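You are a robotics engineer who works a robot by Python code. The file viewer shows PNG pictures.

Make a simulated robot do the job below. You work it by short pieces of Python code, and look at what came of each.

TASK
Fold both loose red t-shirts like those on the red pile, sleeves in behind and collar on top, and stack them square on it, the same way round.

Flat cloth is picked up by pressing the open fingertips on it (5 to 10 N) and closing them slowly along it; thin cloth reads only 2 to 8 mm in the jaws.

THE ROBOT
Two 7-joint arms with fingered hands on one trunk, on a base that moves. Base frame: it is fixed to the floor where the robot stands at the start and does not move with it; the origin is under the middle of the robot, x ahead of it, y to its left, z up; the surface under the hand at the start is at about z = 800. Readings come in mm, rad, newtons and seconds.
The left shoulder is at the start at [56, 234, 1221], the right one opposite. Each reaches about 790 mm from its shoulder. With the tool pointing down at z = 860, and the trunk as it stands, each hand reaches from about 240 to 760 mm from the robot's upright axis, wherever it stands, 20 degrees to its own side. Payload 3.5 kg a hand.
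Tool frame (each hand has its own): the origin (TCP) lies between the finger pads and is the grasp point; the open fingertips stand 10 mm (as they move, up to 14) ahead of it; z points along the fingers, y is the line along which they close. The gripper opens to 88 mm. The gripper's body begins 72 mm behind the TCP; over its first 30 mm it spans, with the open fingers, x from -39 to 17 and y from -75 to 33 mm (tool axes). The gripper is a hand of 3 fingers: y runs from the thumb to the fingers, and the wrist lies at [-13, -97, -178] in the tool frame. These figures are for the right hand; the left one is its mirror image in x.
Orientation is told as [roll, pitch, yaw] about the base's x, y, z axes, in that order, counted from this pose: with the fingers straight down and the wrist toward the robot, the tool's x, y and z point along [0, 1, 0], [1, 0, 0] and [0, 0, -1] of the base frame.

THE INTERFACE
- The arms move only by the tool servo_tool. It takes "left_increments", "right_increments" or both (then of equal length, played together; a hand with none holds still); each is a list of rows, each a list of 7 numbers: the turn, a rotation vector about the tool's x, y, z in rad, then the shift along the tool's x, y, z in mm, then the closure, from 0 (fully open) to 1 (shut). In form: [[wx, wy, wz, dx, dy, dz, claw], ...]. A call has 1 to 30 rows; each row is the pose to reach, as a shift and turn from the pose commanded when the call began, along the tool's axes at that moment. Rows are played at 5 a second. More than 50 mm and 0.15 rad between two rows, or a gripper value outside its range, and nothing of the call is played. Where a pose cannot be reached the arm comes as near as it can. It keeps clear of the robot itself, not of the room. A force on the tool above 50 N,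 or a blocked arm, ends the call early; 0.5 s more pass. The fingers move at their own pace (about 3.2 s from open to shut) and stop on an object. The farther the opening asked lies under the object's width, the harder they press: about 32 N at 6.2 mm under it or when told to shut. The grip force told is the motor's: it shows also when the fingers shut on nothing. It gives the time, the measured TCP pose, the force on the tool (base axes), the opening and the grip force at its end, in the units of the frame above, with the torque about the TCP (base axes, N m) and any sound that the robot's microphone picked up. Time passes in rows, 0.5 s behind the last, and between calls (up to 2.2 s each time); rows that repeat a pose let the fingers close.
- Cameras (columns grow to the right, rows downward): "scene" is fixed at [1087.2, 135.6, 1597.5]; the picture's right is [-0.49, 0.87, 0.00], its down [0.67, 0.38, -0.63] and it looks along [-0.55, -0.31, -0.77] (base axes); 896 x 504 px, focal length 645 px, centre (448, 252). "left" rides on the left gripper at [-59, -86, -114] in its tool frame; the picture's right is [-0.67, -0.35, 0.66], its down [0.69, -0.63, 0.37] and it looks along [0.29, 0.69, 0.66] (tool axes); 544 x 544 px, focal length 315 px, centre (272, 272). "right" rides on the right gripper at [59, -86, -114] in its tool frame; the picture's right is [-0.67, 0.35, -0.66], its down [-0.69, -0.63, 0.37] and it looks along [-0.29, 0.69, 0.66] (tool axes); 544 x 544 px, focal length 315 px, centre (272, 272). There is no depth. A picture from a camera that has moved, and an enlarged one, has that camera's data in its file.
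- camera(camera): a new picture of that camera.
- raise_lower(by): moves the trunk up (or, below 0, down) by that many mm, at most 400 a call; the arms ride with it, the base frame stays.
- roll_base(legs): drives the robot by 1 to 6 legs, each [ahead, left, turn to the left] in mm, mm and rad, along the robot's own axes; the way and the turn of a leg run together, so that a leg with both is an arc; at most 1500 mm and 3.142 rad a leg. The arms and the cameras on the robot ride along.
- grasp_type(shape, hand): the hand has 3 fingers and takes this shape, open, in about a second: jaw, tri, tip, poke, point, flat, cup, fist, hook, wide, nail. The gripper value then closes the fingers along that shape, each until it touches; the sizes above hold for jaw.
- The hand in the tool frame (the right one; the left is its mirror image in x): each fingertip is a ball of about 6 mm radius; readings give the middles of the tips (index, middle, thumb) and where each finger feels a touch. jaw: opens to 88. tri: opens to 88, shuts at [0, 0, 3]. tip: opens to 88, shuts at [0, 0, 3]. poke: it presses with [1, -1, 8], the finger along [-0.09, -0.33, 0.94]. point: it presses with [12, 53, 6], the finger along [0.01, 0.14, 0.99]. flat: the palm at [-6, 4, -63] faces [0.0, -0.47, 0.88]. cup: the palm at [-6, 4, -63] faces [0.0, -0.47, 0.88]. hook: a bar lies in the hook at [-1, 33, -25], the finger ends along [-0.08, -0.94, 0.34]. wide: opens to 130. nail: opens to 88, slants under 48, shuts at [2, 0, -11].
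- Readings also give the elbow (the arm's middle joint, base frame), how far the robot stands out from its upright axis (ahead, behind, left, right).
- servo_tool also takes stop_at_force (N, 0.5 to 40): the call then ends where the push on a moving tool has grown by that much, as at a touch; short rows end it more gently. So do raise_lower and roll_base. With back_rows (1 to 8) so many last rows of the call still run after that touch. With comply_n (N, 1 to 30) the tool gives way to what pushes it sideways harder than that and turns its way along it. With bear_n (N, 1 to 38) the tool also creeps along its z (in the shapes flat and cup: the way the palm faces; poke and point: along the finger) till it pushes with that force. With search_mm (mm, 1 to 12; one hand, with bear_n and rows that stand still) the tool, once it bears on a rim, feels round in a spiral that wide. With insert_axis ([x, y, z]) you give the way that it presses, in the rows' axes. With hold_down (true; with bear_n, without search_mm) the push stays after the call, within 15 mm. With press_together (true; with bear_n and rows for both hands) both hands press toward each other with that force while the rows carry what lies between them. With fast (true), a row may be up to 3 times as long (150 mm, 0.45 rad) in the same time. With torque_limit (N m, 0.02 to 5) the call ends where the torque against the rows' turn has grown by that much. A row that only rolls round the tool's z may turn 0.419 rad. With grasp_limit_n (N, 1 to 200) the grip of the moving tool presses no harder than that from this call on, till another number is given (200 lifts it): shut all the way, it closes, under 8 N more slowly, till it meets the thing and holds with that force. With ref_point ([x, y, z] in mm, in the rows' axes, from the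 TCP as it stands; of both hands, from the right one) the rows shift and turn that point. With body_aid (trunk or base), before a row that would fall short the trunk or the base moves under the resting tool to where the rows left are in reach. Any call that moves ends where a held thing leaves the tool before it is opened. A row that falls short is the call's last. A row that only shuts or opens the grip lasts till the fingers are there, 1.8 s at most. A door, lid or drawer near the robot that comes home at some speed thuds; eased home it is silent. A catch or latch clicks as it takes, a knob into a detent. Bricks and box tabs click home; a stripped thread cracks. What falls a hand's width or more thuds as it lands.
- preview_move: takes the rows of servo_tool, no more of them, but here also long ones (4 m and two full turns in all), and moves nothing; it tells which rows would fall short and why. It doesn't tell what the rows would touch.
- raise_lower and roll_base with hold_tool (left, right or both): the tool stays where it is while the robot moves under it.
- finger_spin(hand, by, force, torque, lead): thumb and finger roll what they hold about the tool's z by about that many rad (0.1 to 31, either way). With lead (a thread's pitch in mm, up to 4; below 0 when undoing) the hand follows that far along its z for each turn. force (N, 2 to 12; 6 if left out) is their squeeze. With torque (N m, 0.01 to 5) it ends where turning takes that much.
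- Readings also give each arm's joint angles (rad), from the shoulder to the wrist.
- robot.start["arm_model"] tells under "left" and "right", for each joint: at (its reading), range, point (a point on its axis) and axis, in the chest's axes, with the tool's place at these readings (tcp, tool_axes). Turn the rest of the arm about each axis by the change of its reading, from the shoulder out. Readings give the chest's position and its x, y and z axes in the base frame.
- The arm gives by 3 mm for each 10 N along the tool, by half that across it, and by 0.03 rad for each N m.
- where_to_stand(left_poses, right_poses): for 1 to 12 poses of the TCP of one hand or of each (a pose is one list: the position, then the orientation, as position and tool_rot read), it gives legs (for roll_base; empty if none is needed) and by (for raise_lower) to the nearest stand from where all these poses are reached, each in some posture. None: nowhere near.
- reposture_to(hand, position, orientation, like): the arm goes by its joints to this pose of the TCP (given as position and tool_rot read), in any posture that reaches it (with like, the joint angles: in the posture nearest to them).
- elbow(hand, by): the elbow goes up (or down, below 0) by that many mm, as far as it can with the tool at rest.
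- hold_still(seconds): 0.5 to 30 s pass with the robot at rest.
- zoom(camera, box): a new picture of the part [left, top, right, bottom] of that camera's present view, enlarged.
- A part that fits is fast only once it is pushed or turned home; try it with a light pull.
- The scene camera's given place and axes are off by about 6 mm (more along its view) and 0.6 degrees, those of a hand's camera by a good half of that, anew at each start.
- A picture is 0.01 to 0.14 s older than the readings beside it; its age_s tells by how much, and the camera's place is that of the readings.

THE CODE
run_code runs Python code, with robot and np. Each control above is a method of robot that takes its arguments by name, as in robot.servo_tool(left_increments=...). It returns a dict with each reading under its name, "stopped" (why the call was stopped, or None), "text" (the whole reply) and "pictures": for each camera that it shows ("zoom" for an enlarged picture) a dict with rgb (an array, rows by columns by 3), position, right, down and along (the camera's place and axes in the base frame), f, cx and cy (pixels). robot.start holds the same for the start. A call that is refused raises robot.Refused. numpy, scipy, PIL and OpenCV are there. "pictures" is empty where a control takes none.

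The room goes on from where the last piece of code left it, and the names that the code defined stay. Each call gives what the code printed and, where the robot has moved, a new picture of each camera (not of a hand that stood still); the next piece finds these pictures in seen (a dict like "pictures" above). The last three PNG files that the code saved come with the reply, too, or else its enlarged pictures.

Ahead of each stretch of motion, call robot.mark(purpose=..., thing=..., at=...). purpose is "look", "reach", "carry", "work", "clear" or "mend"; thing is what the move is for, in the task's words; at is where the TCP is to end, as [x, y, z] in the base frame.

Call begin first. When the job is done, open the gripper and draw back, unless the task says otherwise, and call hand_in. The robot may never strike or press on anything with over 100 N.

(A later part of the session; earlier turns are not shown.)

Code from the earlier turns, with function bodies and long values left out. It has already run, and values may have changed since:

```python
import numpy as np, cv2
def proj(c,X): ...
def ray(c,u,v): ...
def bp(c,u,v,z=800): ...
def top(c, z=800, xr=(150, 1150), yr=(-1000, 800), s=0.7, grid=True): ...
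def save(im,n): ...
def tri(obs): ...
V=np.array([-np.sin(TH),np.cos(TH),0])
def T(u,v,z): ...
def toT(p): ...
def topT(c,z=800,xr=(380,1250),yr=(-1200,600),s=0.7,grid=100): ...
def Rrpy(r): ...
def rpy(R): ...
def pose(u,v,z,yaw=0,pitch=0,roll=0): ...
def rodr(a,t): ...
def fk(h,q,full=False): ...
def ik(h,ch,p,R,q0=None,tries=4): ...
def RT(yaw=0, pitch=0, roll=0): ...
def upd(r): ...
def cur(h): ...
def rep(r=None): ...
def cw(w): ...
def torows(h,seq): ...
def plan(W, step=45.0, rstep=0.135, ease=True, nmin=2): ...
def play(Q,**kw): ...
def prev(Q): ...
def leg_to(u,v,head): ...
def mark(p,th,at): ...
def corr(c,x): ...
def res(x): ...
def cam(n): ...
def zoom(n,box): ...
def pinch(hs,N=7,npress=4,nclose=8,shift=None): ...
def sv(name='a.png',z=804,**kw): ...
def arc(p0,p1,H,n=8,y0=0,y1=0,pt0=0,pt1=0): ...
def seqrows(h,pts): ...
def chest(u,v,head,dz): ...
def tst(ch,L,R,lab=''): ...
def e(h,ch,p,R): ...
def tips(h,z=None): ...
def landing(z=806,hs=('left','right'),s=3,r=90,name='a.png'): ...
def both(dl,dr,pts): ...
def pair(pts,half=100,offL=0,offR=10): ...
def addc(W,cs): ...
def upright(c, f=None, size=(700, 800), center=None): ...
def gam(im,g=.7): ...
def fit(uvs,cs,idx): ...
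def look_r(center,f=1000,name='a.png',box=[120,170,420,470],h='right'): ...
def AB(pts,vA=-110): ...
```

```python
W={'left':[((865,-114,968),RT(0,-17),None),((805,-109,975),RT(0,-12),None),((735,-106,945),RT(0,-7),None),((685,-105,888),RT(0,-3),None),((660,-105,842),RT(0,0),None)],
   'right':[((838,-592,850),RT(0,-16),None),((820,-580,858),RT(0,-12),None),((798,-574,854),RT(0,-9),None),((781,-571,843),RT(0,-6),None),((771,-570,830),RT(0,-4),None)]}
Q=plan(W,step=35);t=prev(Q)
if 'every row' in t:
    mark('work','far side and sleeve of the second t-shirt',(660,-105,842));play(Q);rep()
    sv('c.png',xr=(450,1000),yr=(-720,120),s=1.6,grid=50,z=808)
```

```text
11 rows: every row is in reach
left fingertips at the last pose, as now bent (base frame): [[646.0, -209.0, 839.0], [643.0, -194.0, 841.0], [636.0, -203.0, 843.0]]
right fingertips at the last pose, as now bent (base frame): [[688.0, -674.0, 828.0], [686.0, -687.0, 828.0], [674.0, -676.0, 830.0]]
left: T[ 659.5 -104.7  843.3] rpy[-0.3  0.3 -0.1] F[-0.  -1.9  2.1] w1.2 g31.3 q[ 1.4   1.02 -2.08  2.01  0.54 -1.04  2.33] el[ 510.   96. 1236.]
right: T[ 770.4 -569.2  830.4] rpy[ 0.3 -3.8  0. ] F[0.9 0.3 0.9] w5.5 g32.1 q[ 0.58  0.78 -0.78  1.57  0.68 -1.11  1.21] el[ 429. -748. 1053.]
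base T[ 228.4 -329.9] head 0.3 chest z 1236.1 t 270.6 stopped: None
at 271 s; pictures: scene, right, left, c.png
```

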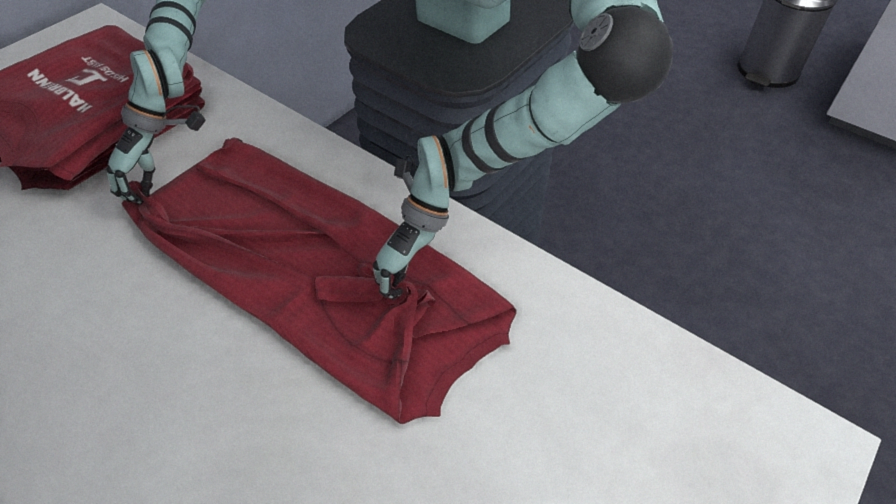

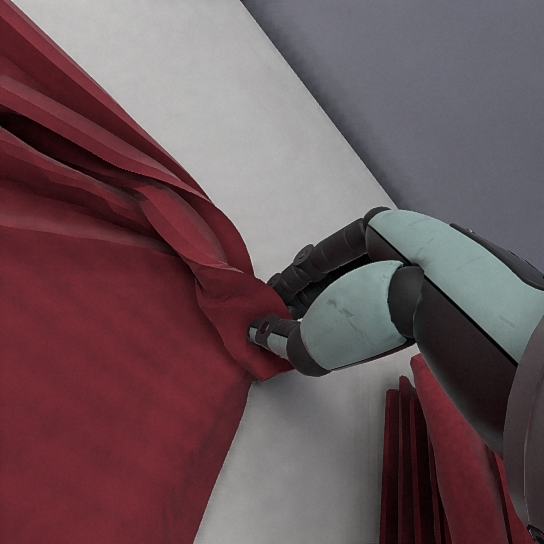

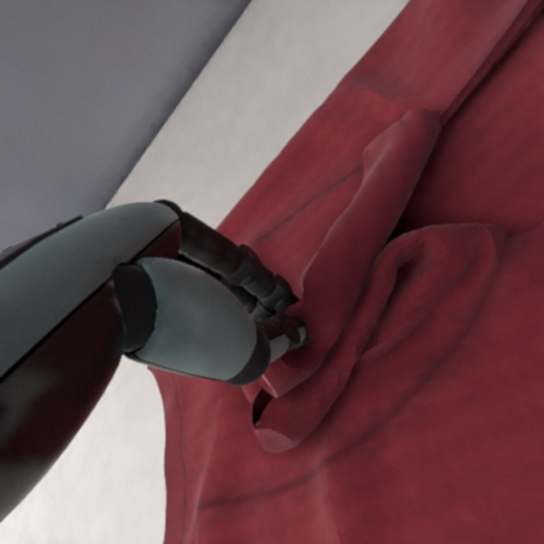

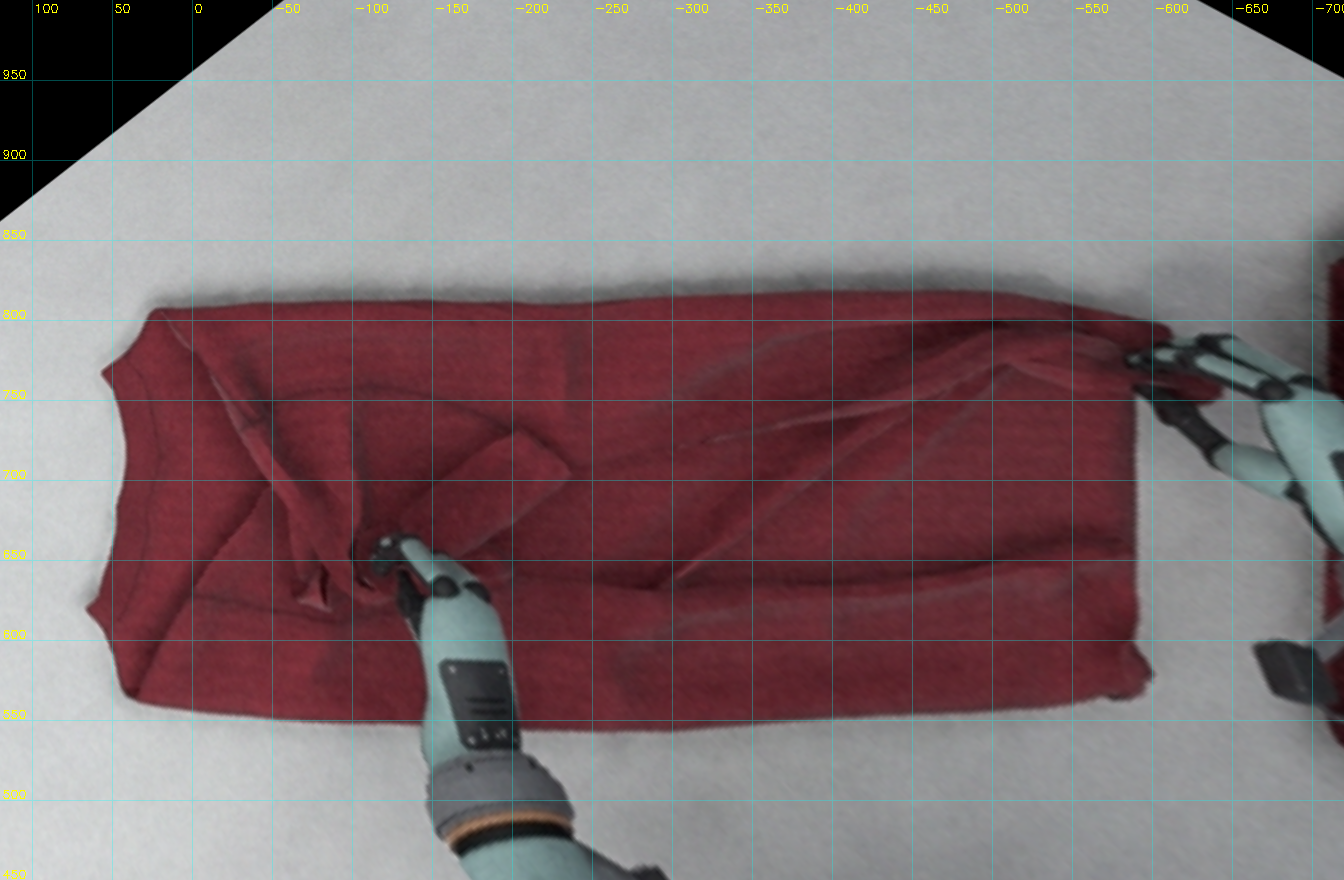

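```python
z=zoom('scene',(90,120,290,290));save(z['rgb'],'a.png')
z=zoom('scene',(290,230,530,430));save(z['rgb'],'b.png')
c=cam('right');save(topT(c,812,xr=(600,900),yr=(-680,-330),s=3,grid=50),'c.png')
```

```text
at 271 s; pictures: a.png, b.png, c.png
```

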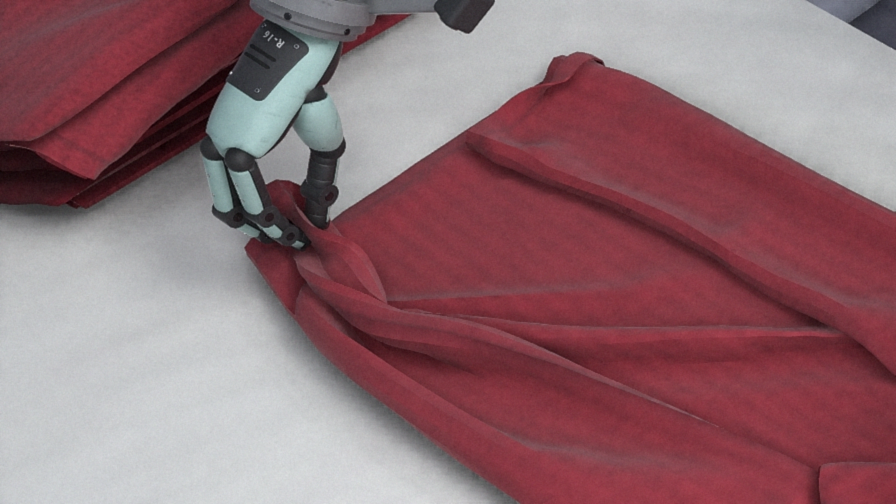

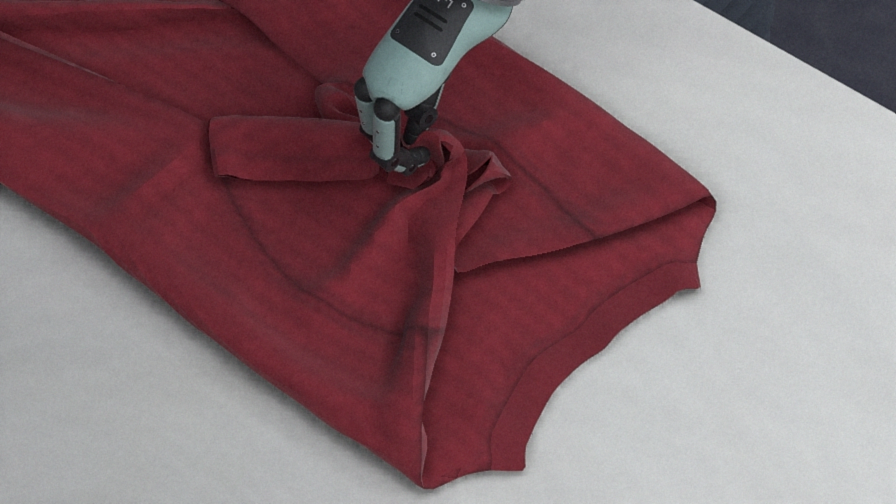

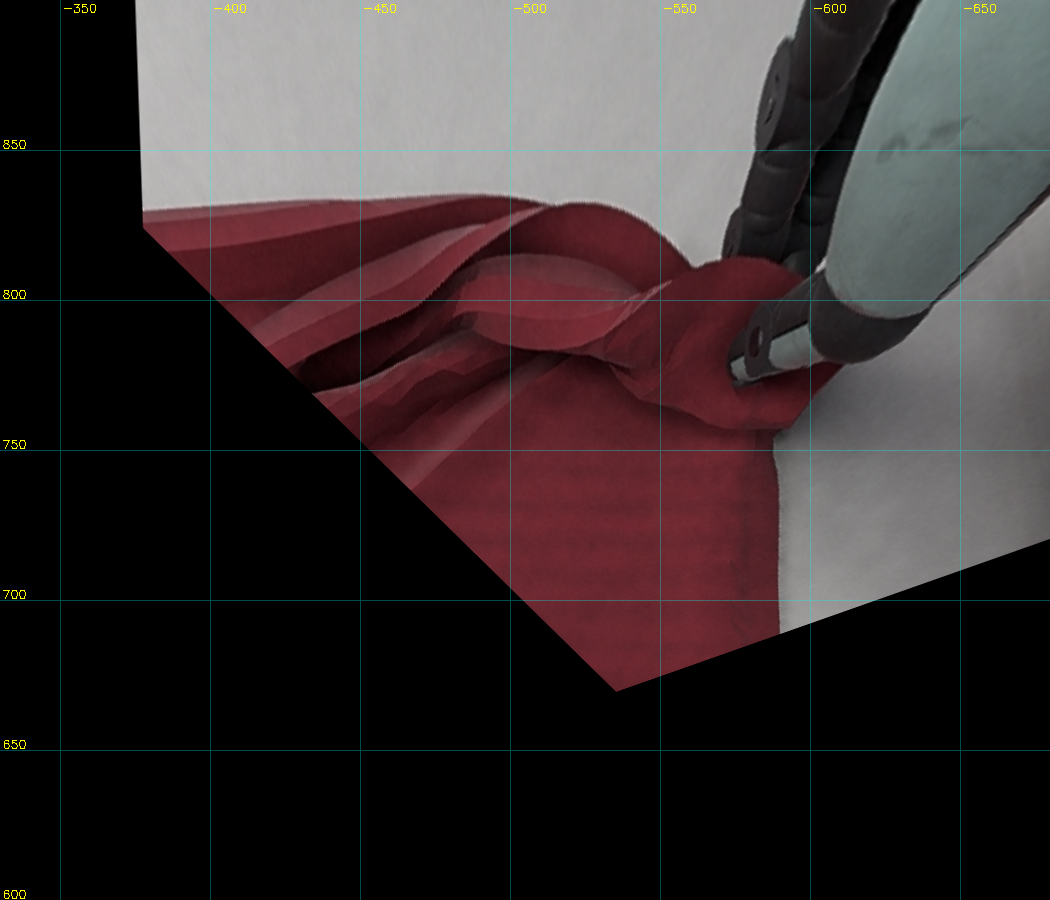

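```python
pl=toT(cur('left')[0]);pr=toT(cur('right')[0])
def rel(h,u,v,z0,zs,R):
    pts=[]
    for du,z,w in [(-2,z0-2,8),(-6,zs,16),(-11,zs,24),(-16,zs,32),(-22,zs,38),(-36,zs,42),(-54,zs,44),(-72,zs+2,46),(-86,zs+14,48),(-92,zs+40,48),(-92,zs+70,48)]:
        pts.append(((u+du,v,z),R,cw(w)))
    return seqrows(h,pts)
Q={'left':rel('left',660,-105,842,838,RT(0,0)),'right':rel('right',771,-570,830,825,RT(0,-3))}
t=prev(Q)
if 'every row' in t:
    mark('clear','far side of the second t-shirt',(568,-105,908));play(Q);rep()
    sv('c.png',xr=(450,1000),yr=(-720,120),s=1.6,grid=50,z=808)
    z=zoom('scene',(90,120,290,290));save(z['rgb'],'a.png')
```

```text
11 rows: every row is in reach
left fingertips at the last pose, as now bent (base frame): [[555.0, -196.0, 903.0], [553.0, -181.0, 905.0], [545.0, -190.0, 907.0]]
right fingertips at the last pose, as now bent (base frame): [[597.0, -660.0, 892.0], [595.0, -673.0, 892.0], [584.0, -662.0, 893.0]]
left: T[ 567.6 -104.9  907.5] rpy[ 0.   0.  -0.1] F[-1.  -0.1  0.2] w46.3 g0.1 q[ 1.44  1.22 -2.1   2.45  0.58 -1.37  2.45] el[ 476.  133. 1266.]
right: T[ 679.  -570.   894.5] rpy[ 0.  -3.4  0. ] F[0.8 0.2 0.3] w46.6 g0.1 q[ 0.42  0.96 -0.69  2.08  0.78 -1.43  1.43] el[ 379. -797. 1073.]
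base T[ 228.4 -330. ] head 0.3 chest z 1236.7 t 273.6 stopped: None
at 274 s; pictures: scene, right, left, c.png, a.png
```

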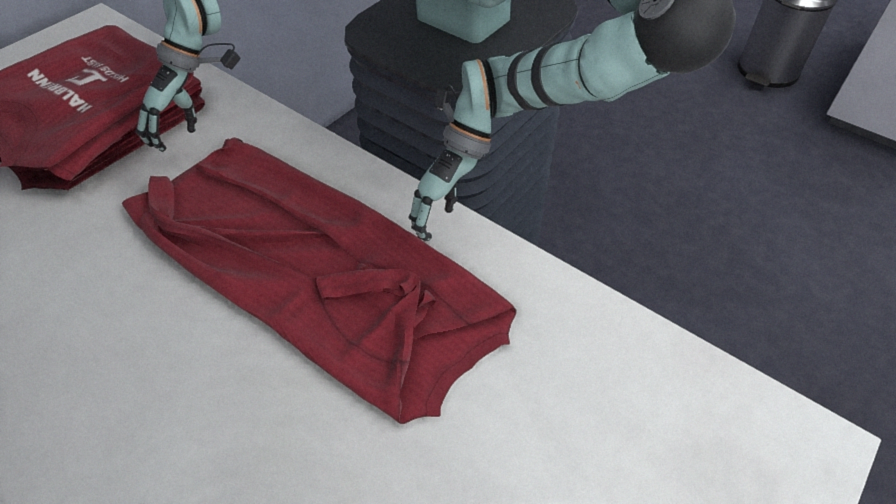

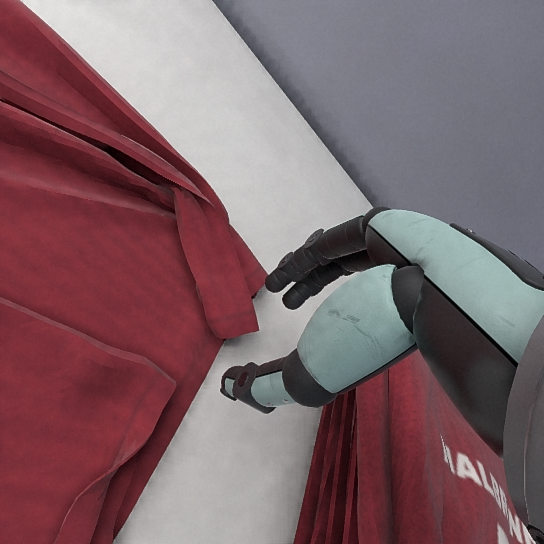

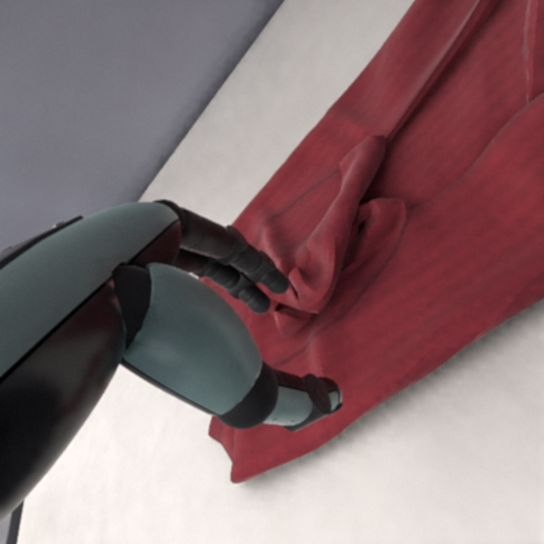

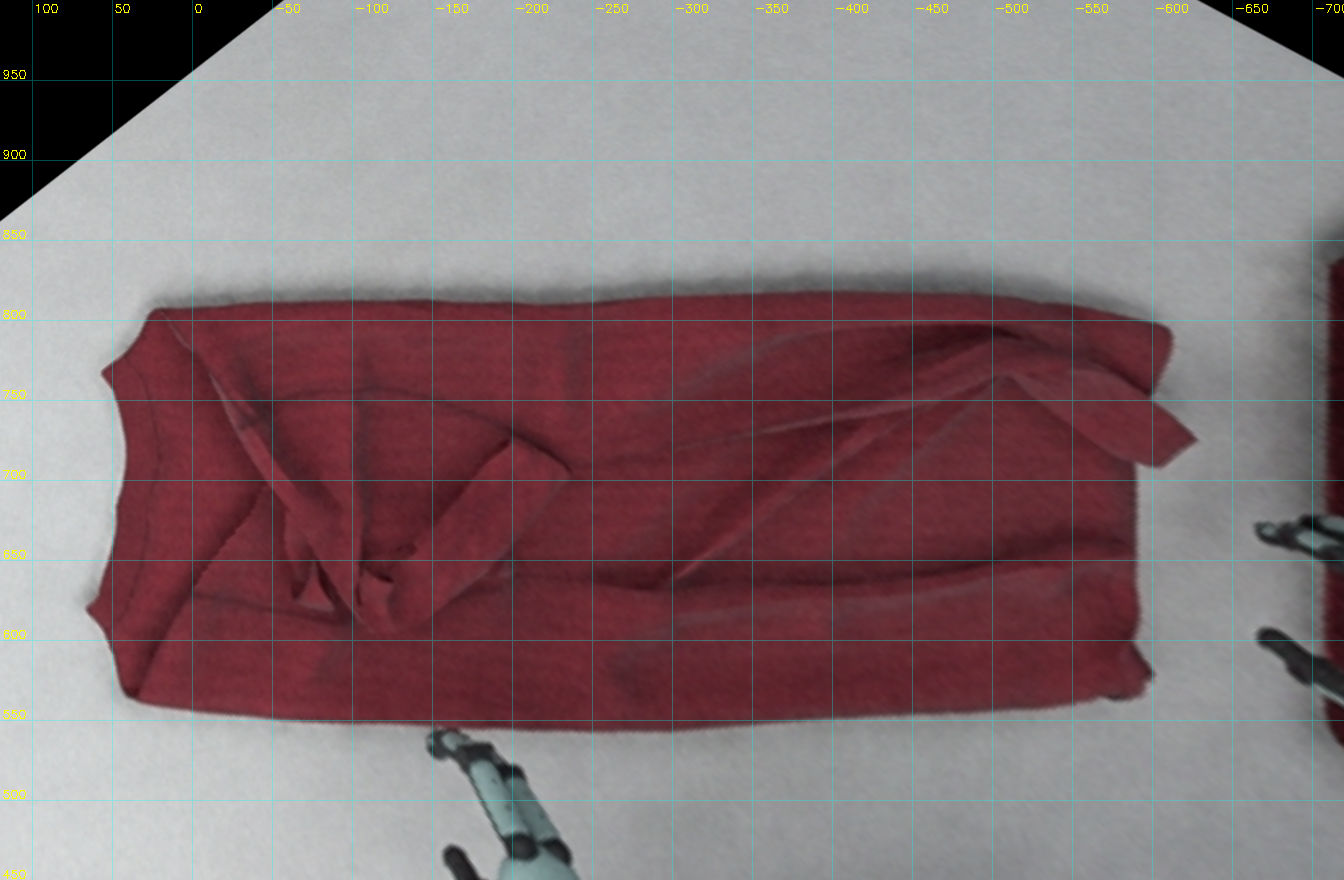

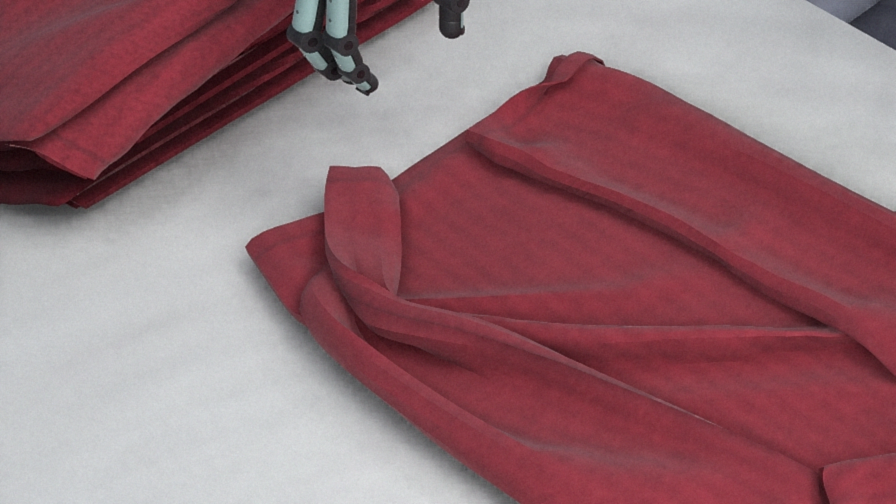

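```python
z=zoom('right',(0,60,330,390));save(z['rgb'],'a.png')
z=zoom('scene',(115,165,245,265));save(z['rgb'],'b.png')
z=zoom('right',(0,330,270,544));save(z['rgb'],'c.png')
```

```text
at 274 s; pictures: a.png, b.png, c.png
```

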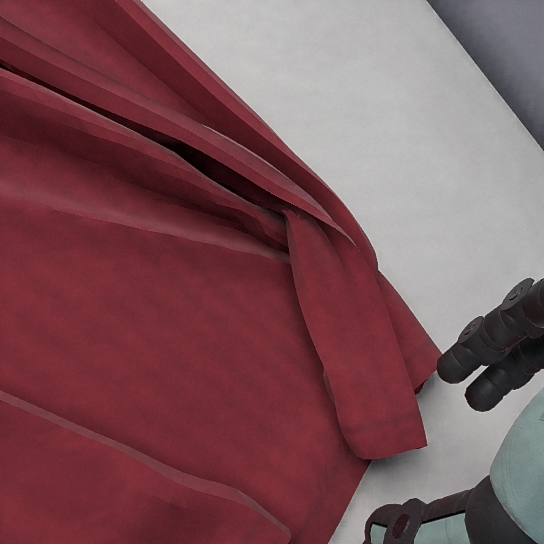

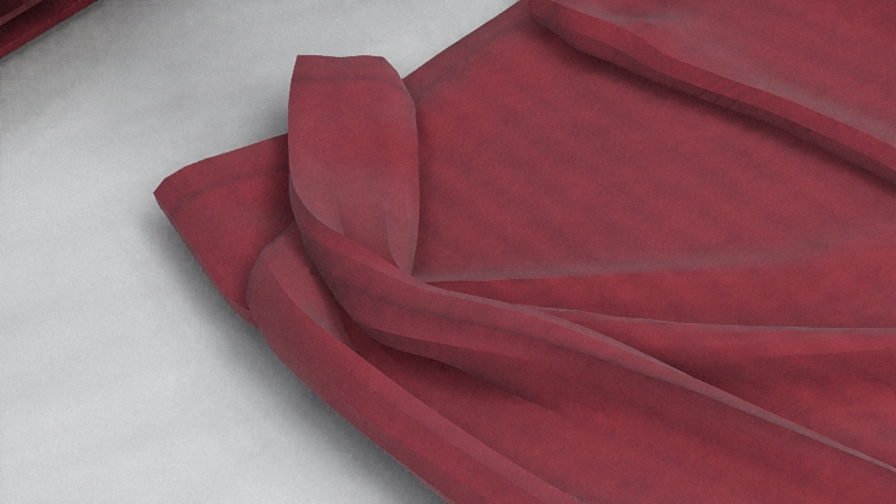

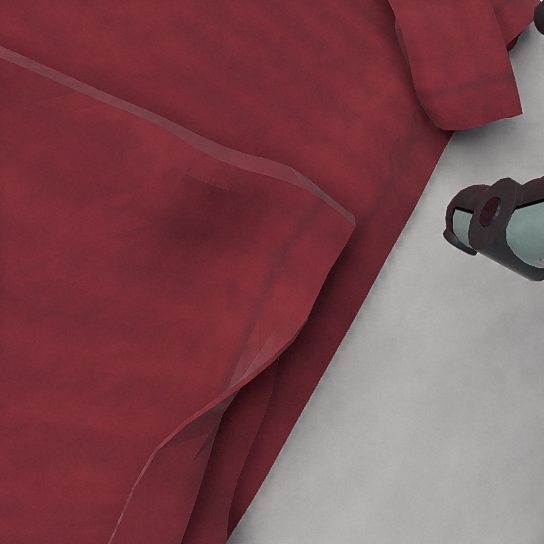

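```python
za=zoom('right',(0,60,330,390));zb=zoom('scene',(115,165,245,265))
print(zb['rgb'].shape,za['rgb'].shape)
ims=[]
for zz in (812,825):
    ims.append(np.hstack([topT(c,zz,xr=(680,840),yr=(-650,-420),s=2.8,grid=20) for c in (za,zb)]))
save(np.vstack(ims),'a.png')
```

```text
(504, 896, 3) (544, 544, 3)
at 274 s; pictures: a.png
```

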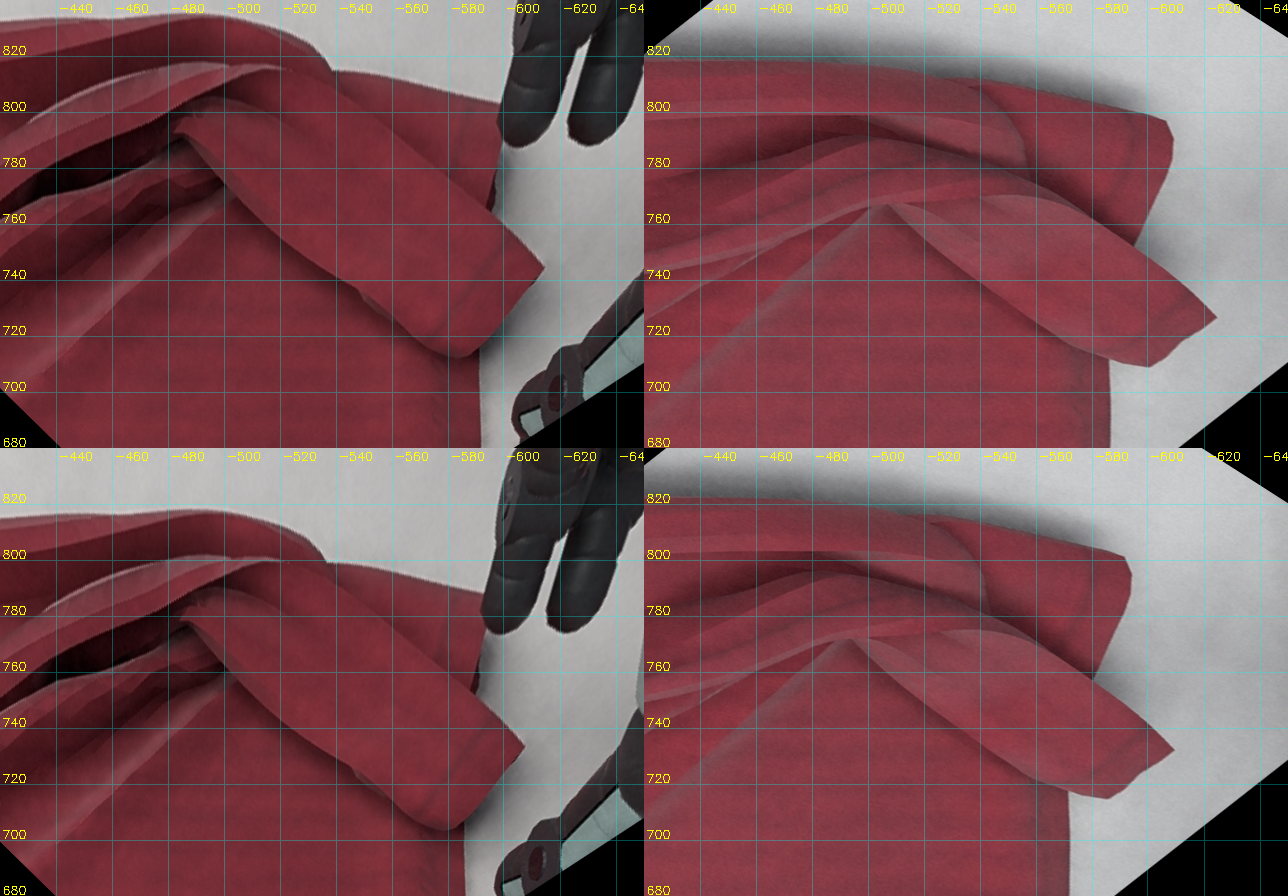

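```python
WA={'right':[((740,-568,885),RT(45,-1),cw(48)),((792,-568,862),RT(88,-1),cw(48)),((797,-568,830),RT(90,-1),cw(48))],
    'left':[((585,-270,915),RT(-35,0),cw(48)),((587,-420,905),RT(-70,0),cw(48)),((587,-480,890),RT(-82,0),cw(48))]}
QA=plan(WA);t=prev(QA)
W2={'right':WA['right']+[((680,-568,828),RT(90,-1),None),((778,-556,812),RT(90,-2),None),((778,-420,1010),RT(90,-2),None)],
    'left':WA['left']+[((587,-500,880),RT(-90,0),None),((587,-552,812),RT(-90,-2),None),((587,-420,1010),RT(-90,-2),None)]}
t=prev(plan(W2))
def pose(u,v,z,R): return list(map(float,np.r_[T(u,v,z),rpy(R)]))
print(robot.where_to_stand(left_poses=[pose(587,-552,812,RT(-90,-2)),pose(587,-420,1010,RT(-90,-2))],right_poses=[pose(797,-568,828,RT(90,-2)),pose(778,-420,1010,RT(90,-2))])['text'])
```

```text
15 rows: right hand would fall short: row 15 (row 15: the arm is stretched; short by 4.0 mm and 0.0 rad; the last pose is in reach with the trunk moved by -100.0 mm; with body_aid the robot looks for a place from which the rows are in reach)
left fingertips at the last pose, as now bent (base frame): [[506.0, -592.0, 885.0], [520.0, -591.0, 885.0], [511.0, -532.0, 886.0]]
right fingertips at the last pose, as now bent (base frame): [[704.0, -649.0, 826.0], [718.0, -652.0, 827.0], [700.0, -709.0, 827.0]]
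25 rows: every row is in reach
left fingertips at the last pose, as now bent (base frame): [[510.0, -532.0, 1006.0], [524.0, -533.0, 1006.0], [524.0, -474.0, 1005.0]]
right fingertips at the last pose, as now bent (base frame): [[708.0, -500.0, 1006.0], [723.0, -502.0, 1007.0], [704.0, -560.0, 1006.0]]
legs: [[75.0, 0.0, 0.0]]
by: -100.0
at 274 s; pictures: scene
```

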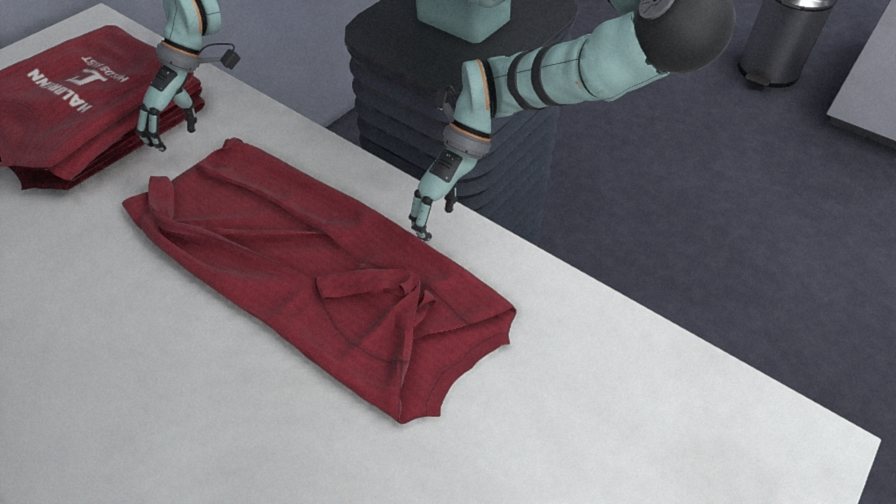

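```python
mark('reach','hem of the second t-shirt',(797,-568,830))
upd(robot.roll_base(legs=[leg_to(243,-362,0)]));rep()
Rl=lambda a:rodr(V,np.radians(a))
WA={'right':[((752,-580,888),Rl(-3)@RT(45),cw(48)),((794,-569,862),Rl(-4)@RT(88),cw(48)),((797,-568,829),Rl(-4)@RT(90),cw(48))],
    'left':[((587,-270,915),RT(-35,0),cw(48)),((587,-390,910),RT(-66,0),cw(48)),((587,-430,900),RT(-76,0),cw(48))]}
QA=plan(WA);t=prev(QA)
if 'every row' in t:
    play(QA);rep()
    landing(822,hs=('right',),s=4,r=90)
    z=zoom('scene',(90,120,290,290));save(z['rgb'],'b.png')
```

```text
left: T[ 584.8 -141.1  908. ] rpy[ 0.1  0.  -0.4] F[ 0.   0.5 -0.4] w46.3 g0.0 q[ 1.44  1.21 -2.1   2.45  0.59 -1.38  2.45] el[ 493.   99. 1266.]
right: T[ 693.7 -606.   893.2] rpy[ 0.1 -3.3 -0.3] F[0.5 0.7 0. ] w46.6 g0.1 q[ 0.42  0.96 -0.69  2.08  0.78 -1.43  1.43] el[ 391. -829. 1073.]
base T[ 243.5 -364.4] head -0.0 chest z 1236.8 t 275.0 stopped: None
14 rows: every row is in reach
left fingertips at the last pose, as now bent (base frame): [[515.0, -541.0, 896.0], [528.0, -538.0, 896.0], [514.0, -480.0, 897.0]]
right fingertips at the last pose, as now bent (base frame): [[703.0, -647.0, 826.0], [718.0, -650.0, 828.0], [699.0, -707.0, 828.0]]
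left: T[ 587.  -428.7  900.3] rpy[  0.3  -0.1 -76. ] F[-0.1  0.4  0.7] w46.3 g0.1 q[ 1.78  0.41 -2.09  1.9   0.51 -0.39  1.55] el[ 592. -136. 1290.]
right: T[ 795.9 -566.5  829.8] rpy[-3.9  0.  89.9] F[0.3 0.1 1.7] w46.6 g0.0 q[ 0.92  0.61 -0.86  0.84  2.13 -1.34 -1.15] el[ 524. -716. 1095.]
base T[ 243.4 -364.1] head -0.0 chest z 1237.1 t 278.8 stopped: None
at 279 s; pictures: scene, right, left, a.png, b.png
```

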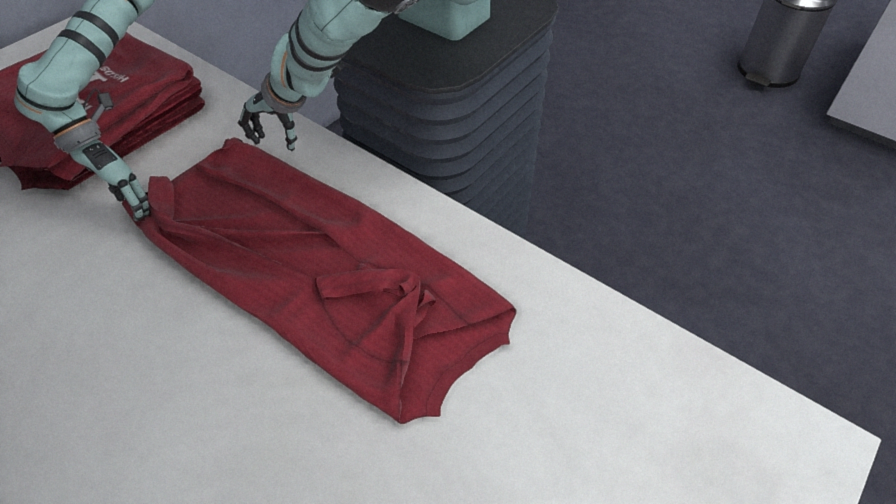

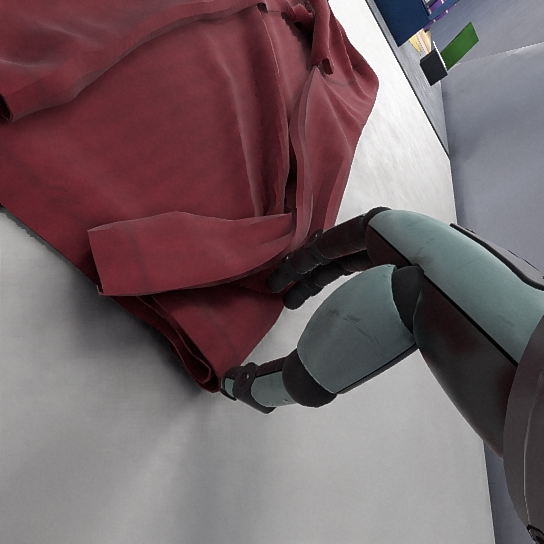

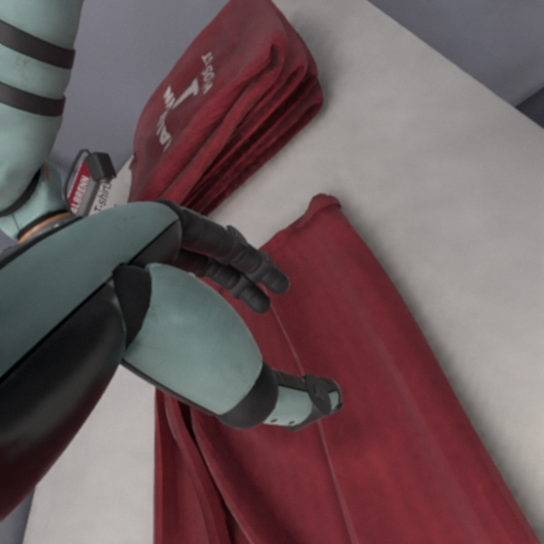

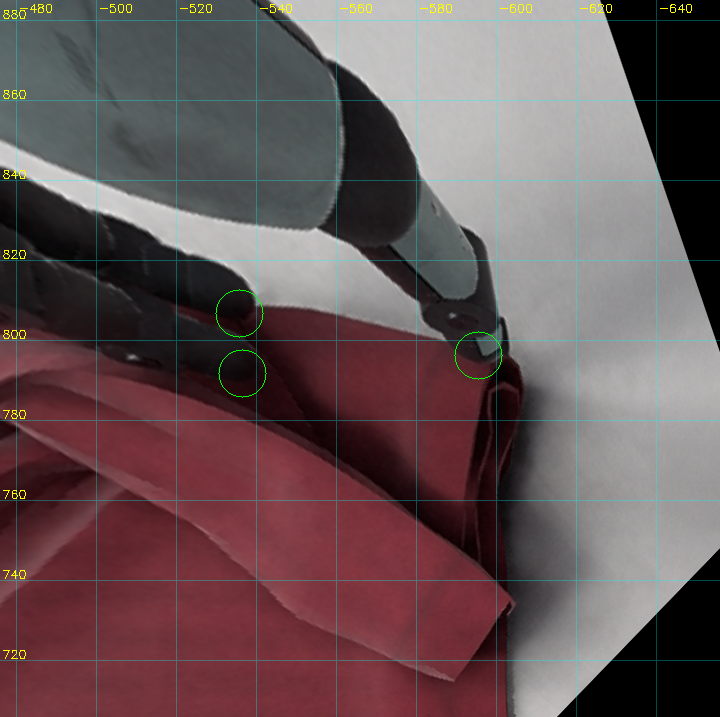

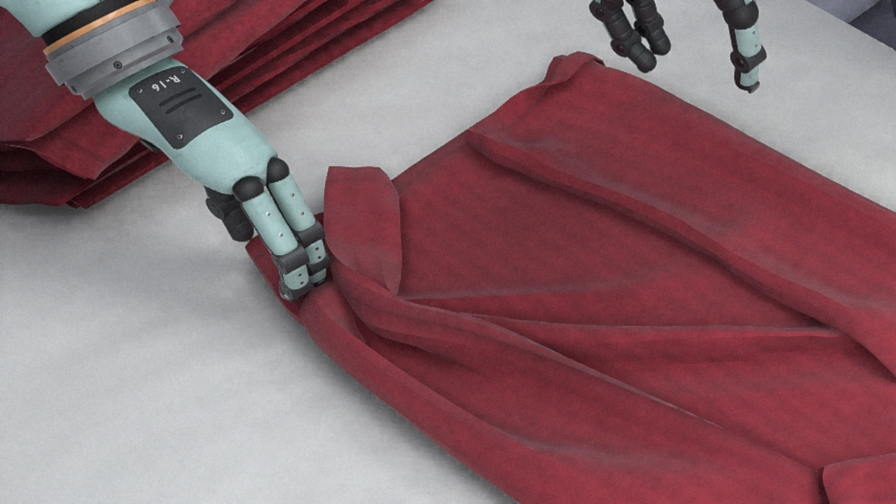

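```python
mark('mend','hem corner of the second t-shirt',(680,-558,826))
W={'right':[((770,-562,828),Rl(-3)@RT(90),None),((730,-559,825),Rl(-2)@RT(90),None),((684,-558,825),RT(90),None),((674,-558,845),RT(90),None),((715,-557,868),RT(90,-1),None)]}
Q=plan(W,step=22);t=prev(Q)
if 'every row' in t:
    play(Q);rep()
    sv('c.png',xr=(450,1000),yr=(-720,120),s=1.6,grid=50,z=808)
    z=zoom('scene',(90,120,290,290));save(z['rgb'],'b.png')
```

```text
10 rows: every row is in reach
right fingertips at the last pose, as now bent (base frame): [[624.0, -626.0, 864.0], [639.0, -628.0, 865.0], [620.0, -686.0, 865.0]]
left: T[ 586.5 -428.8  900.4] rpy[  0.3  -0.1 -76. ] F[1.3 0.6 0.2] w46.3 g0.1 q[ 1.78  0.41 -2.09  1.9   0.51 -0.39  1.55] el[ 592. -136. 1290.]
right: T[ 714.2 -557.3  867.9] rpy[-0.2 -1.  90. ] F[-0.5  0.7  0.8] w46.8 g0.2 q[ 0.79  0.89 -0.91  1.42  2.11 -1.25 -0.84] el[ 478. -792. 1109.]
base T[ 243.4 -364.1] head -0.0 chest z 1236.7 t 281.3 stopped: None
at 281 s; pictures: scene, right, c.png, b.png
```

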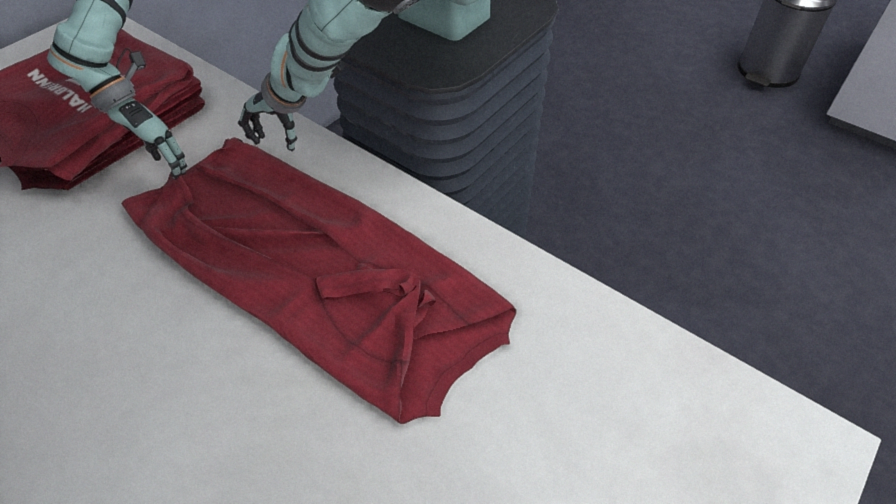

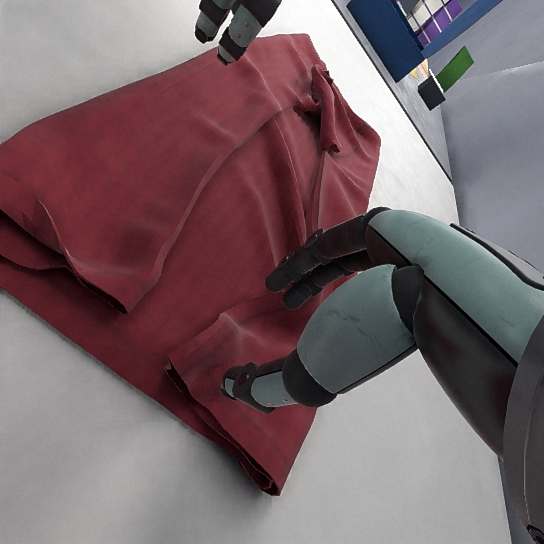

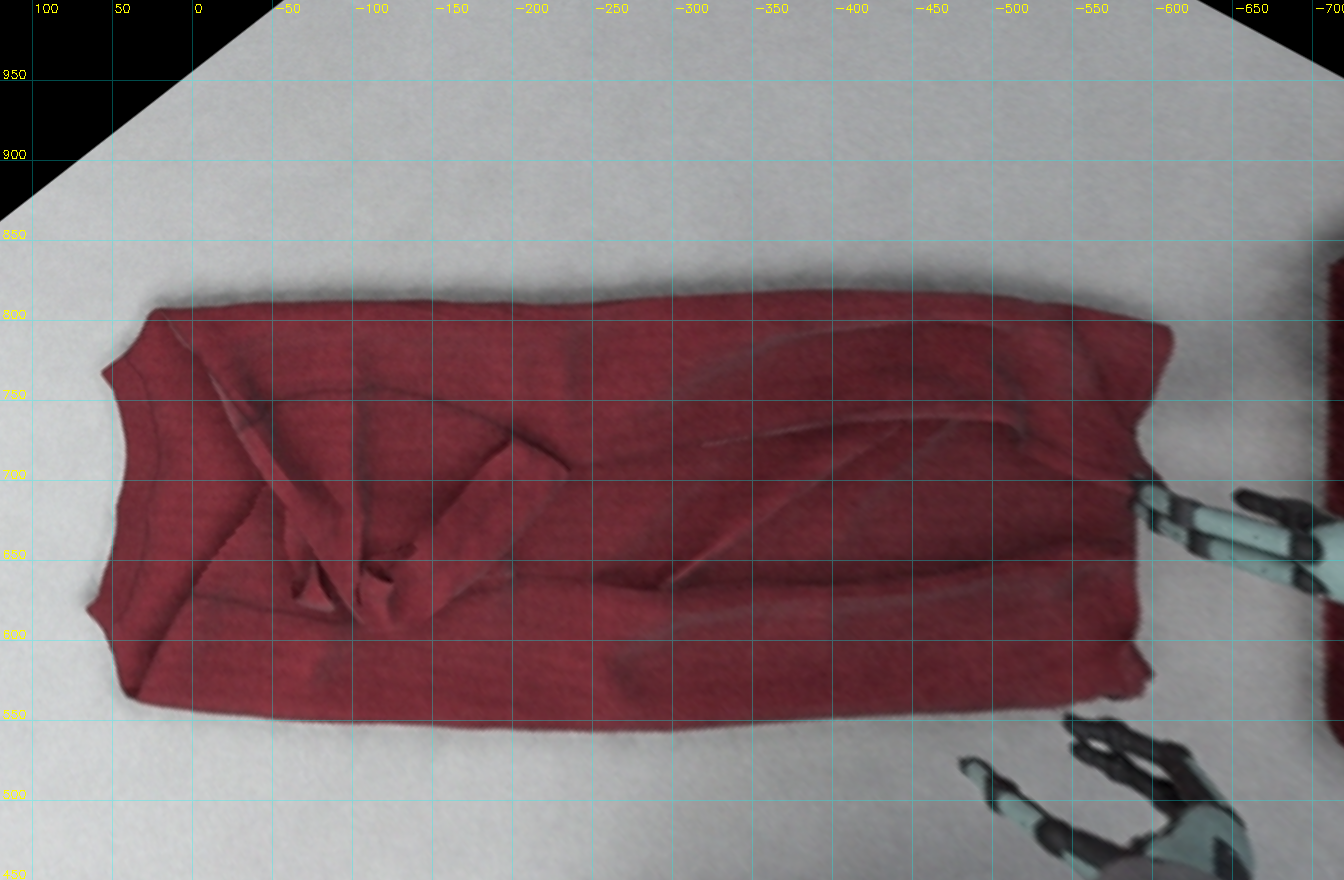

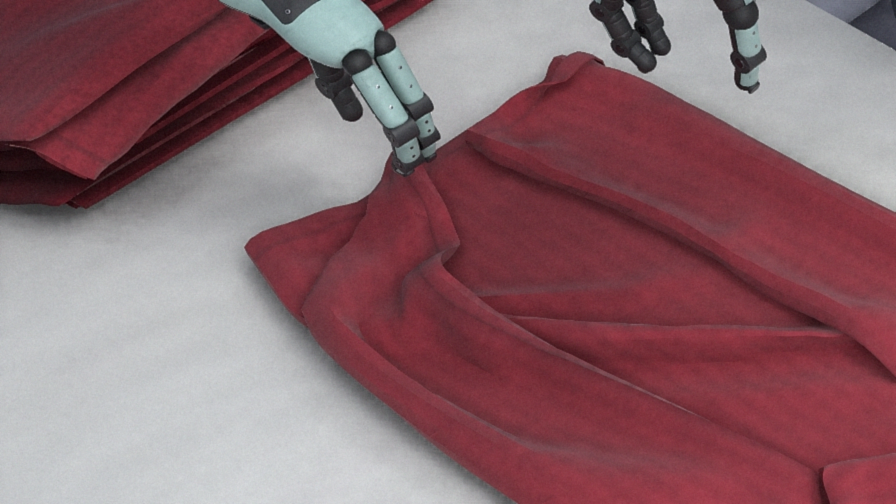

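```python
cs=[cam('right'),cam('left'),zoom('scene',(90,120,290,290))]
save(np.hstack([topT(c,815,xr=(530,840),yr=(-640,-480),s=2.7,grid=20) for c in cs]),'a.png')
z=zoom('right',(0,130,200,330));save(z['rgb'],'b.png')
z=zoom('left',(240,170,380,310));save(z['rgb'],'c.png')
```

```text
at 281 s; pictures: a.png, b.png, c.png
```

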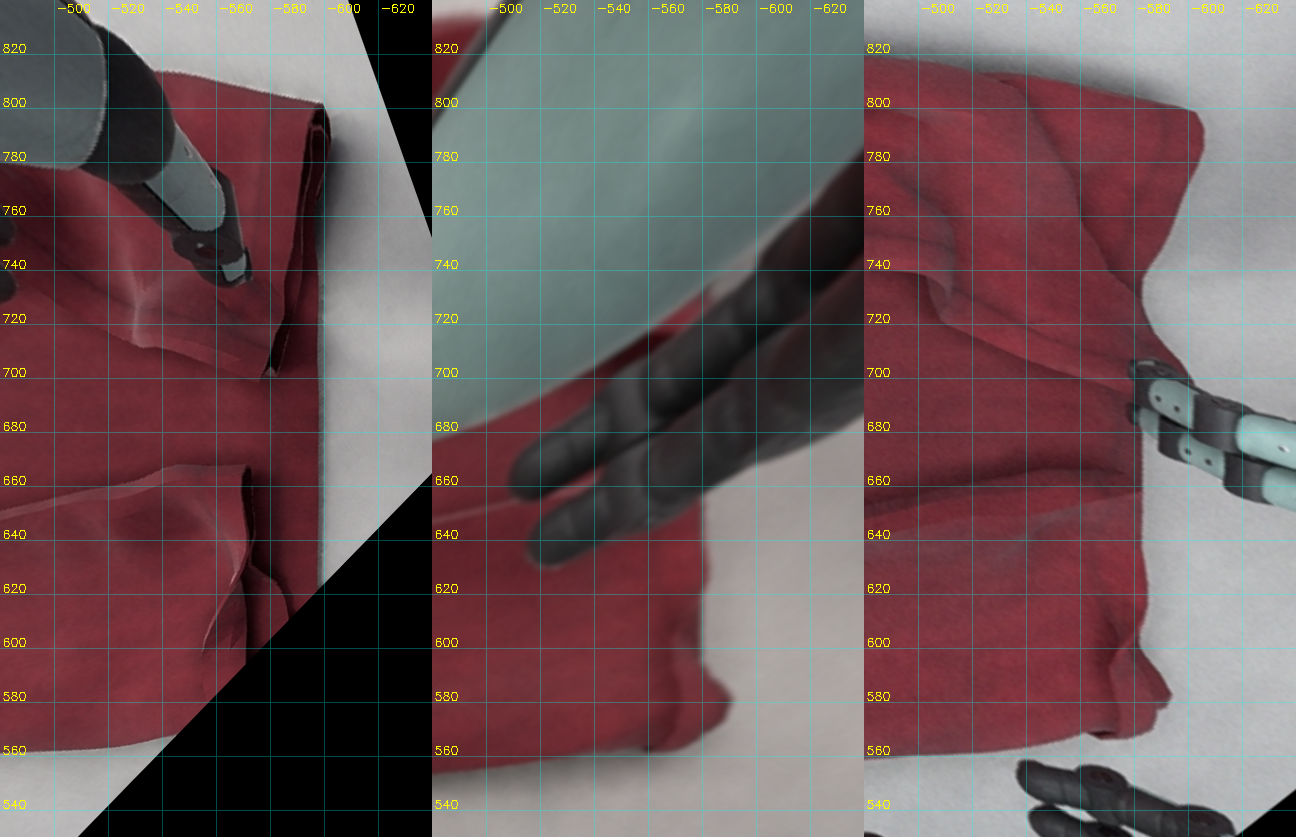

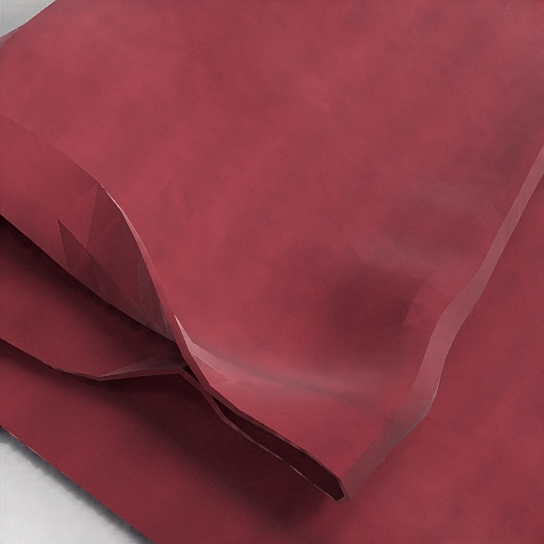

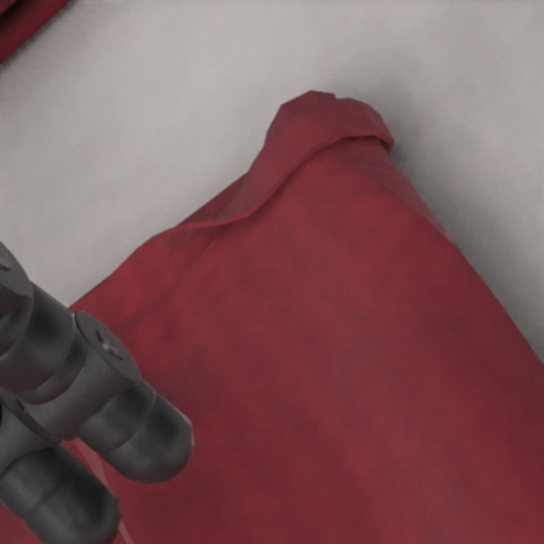

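```python
mark('reach','hem corners of the second t-shirt',(778,-556,815))
W={'right':[((762,-556,860),RT(90,-2),cw(48)),((778,-556,842),RT(90,-2),cw(48)),((778,-556,822),RT(90,-2),cw(48))],
   'left':[((589,-520,878),RT(-86,-2),cw(48)),((590,-549,848),RT(-90,-2),cw(48)),((590,-550,822),RT(-90,-2),cw(48))]}
Q=plan(W,step=40);t=prev(Q)
if 'every row' in t:
    play(Q);rep()
    landing(815,s=3,r=90)
```

```text
6 rows: every row is in reach
left fingertips at the last pose, as now bent (base frame): [[492.0, -660.0, 819.0], [506.0, -661.0, 819.0], [506.0, -601.0, 818.0]]
right fingertips at the last pose, as now bent (base frame): [[687.0, -634.0, 819.0], [702.0, -636.0, 820.0], [684.0, -694.0, 819.0]]
left: T[ 589.1 -550.   821.4] rpy[ -0.3  -1.9 -90. ] F[ 0.9 -0.9  0.2] w46.3 g0.0 q[ 1.69 -0.09 -2.22  1.23  0.48  0.06  1.36] el[ 560. -262. 1216.]
right: T[ 778.3 -555.7  821.7] rpy[ 0.1 -1.9 90.1] F[0.1 0.5 0.8] w46.8 g0.0 q[ 0.91  0.6  -0.88  0.84  2.18 -1.38 -1.12] el[ 521. -715. 1090.]
base T[ 243.4 -364.1] head -0.0 chest z 1236.7 t 282.9 stopped: None
at 283 s; pictures: scene, right, left, a.png
```

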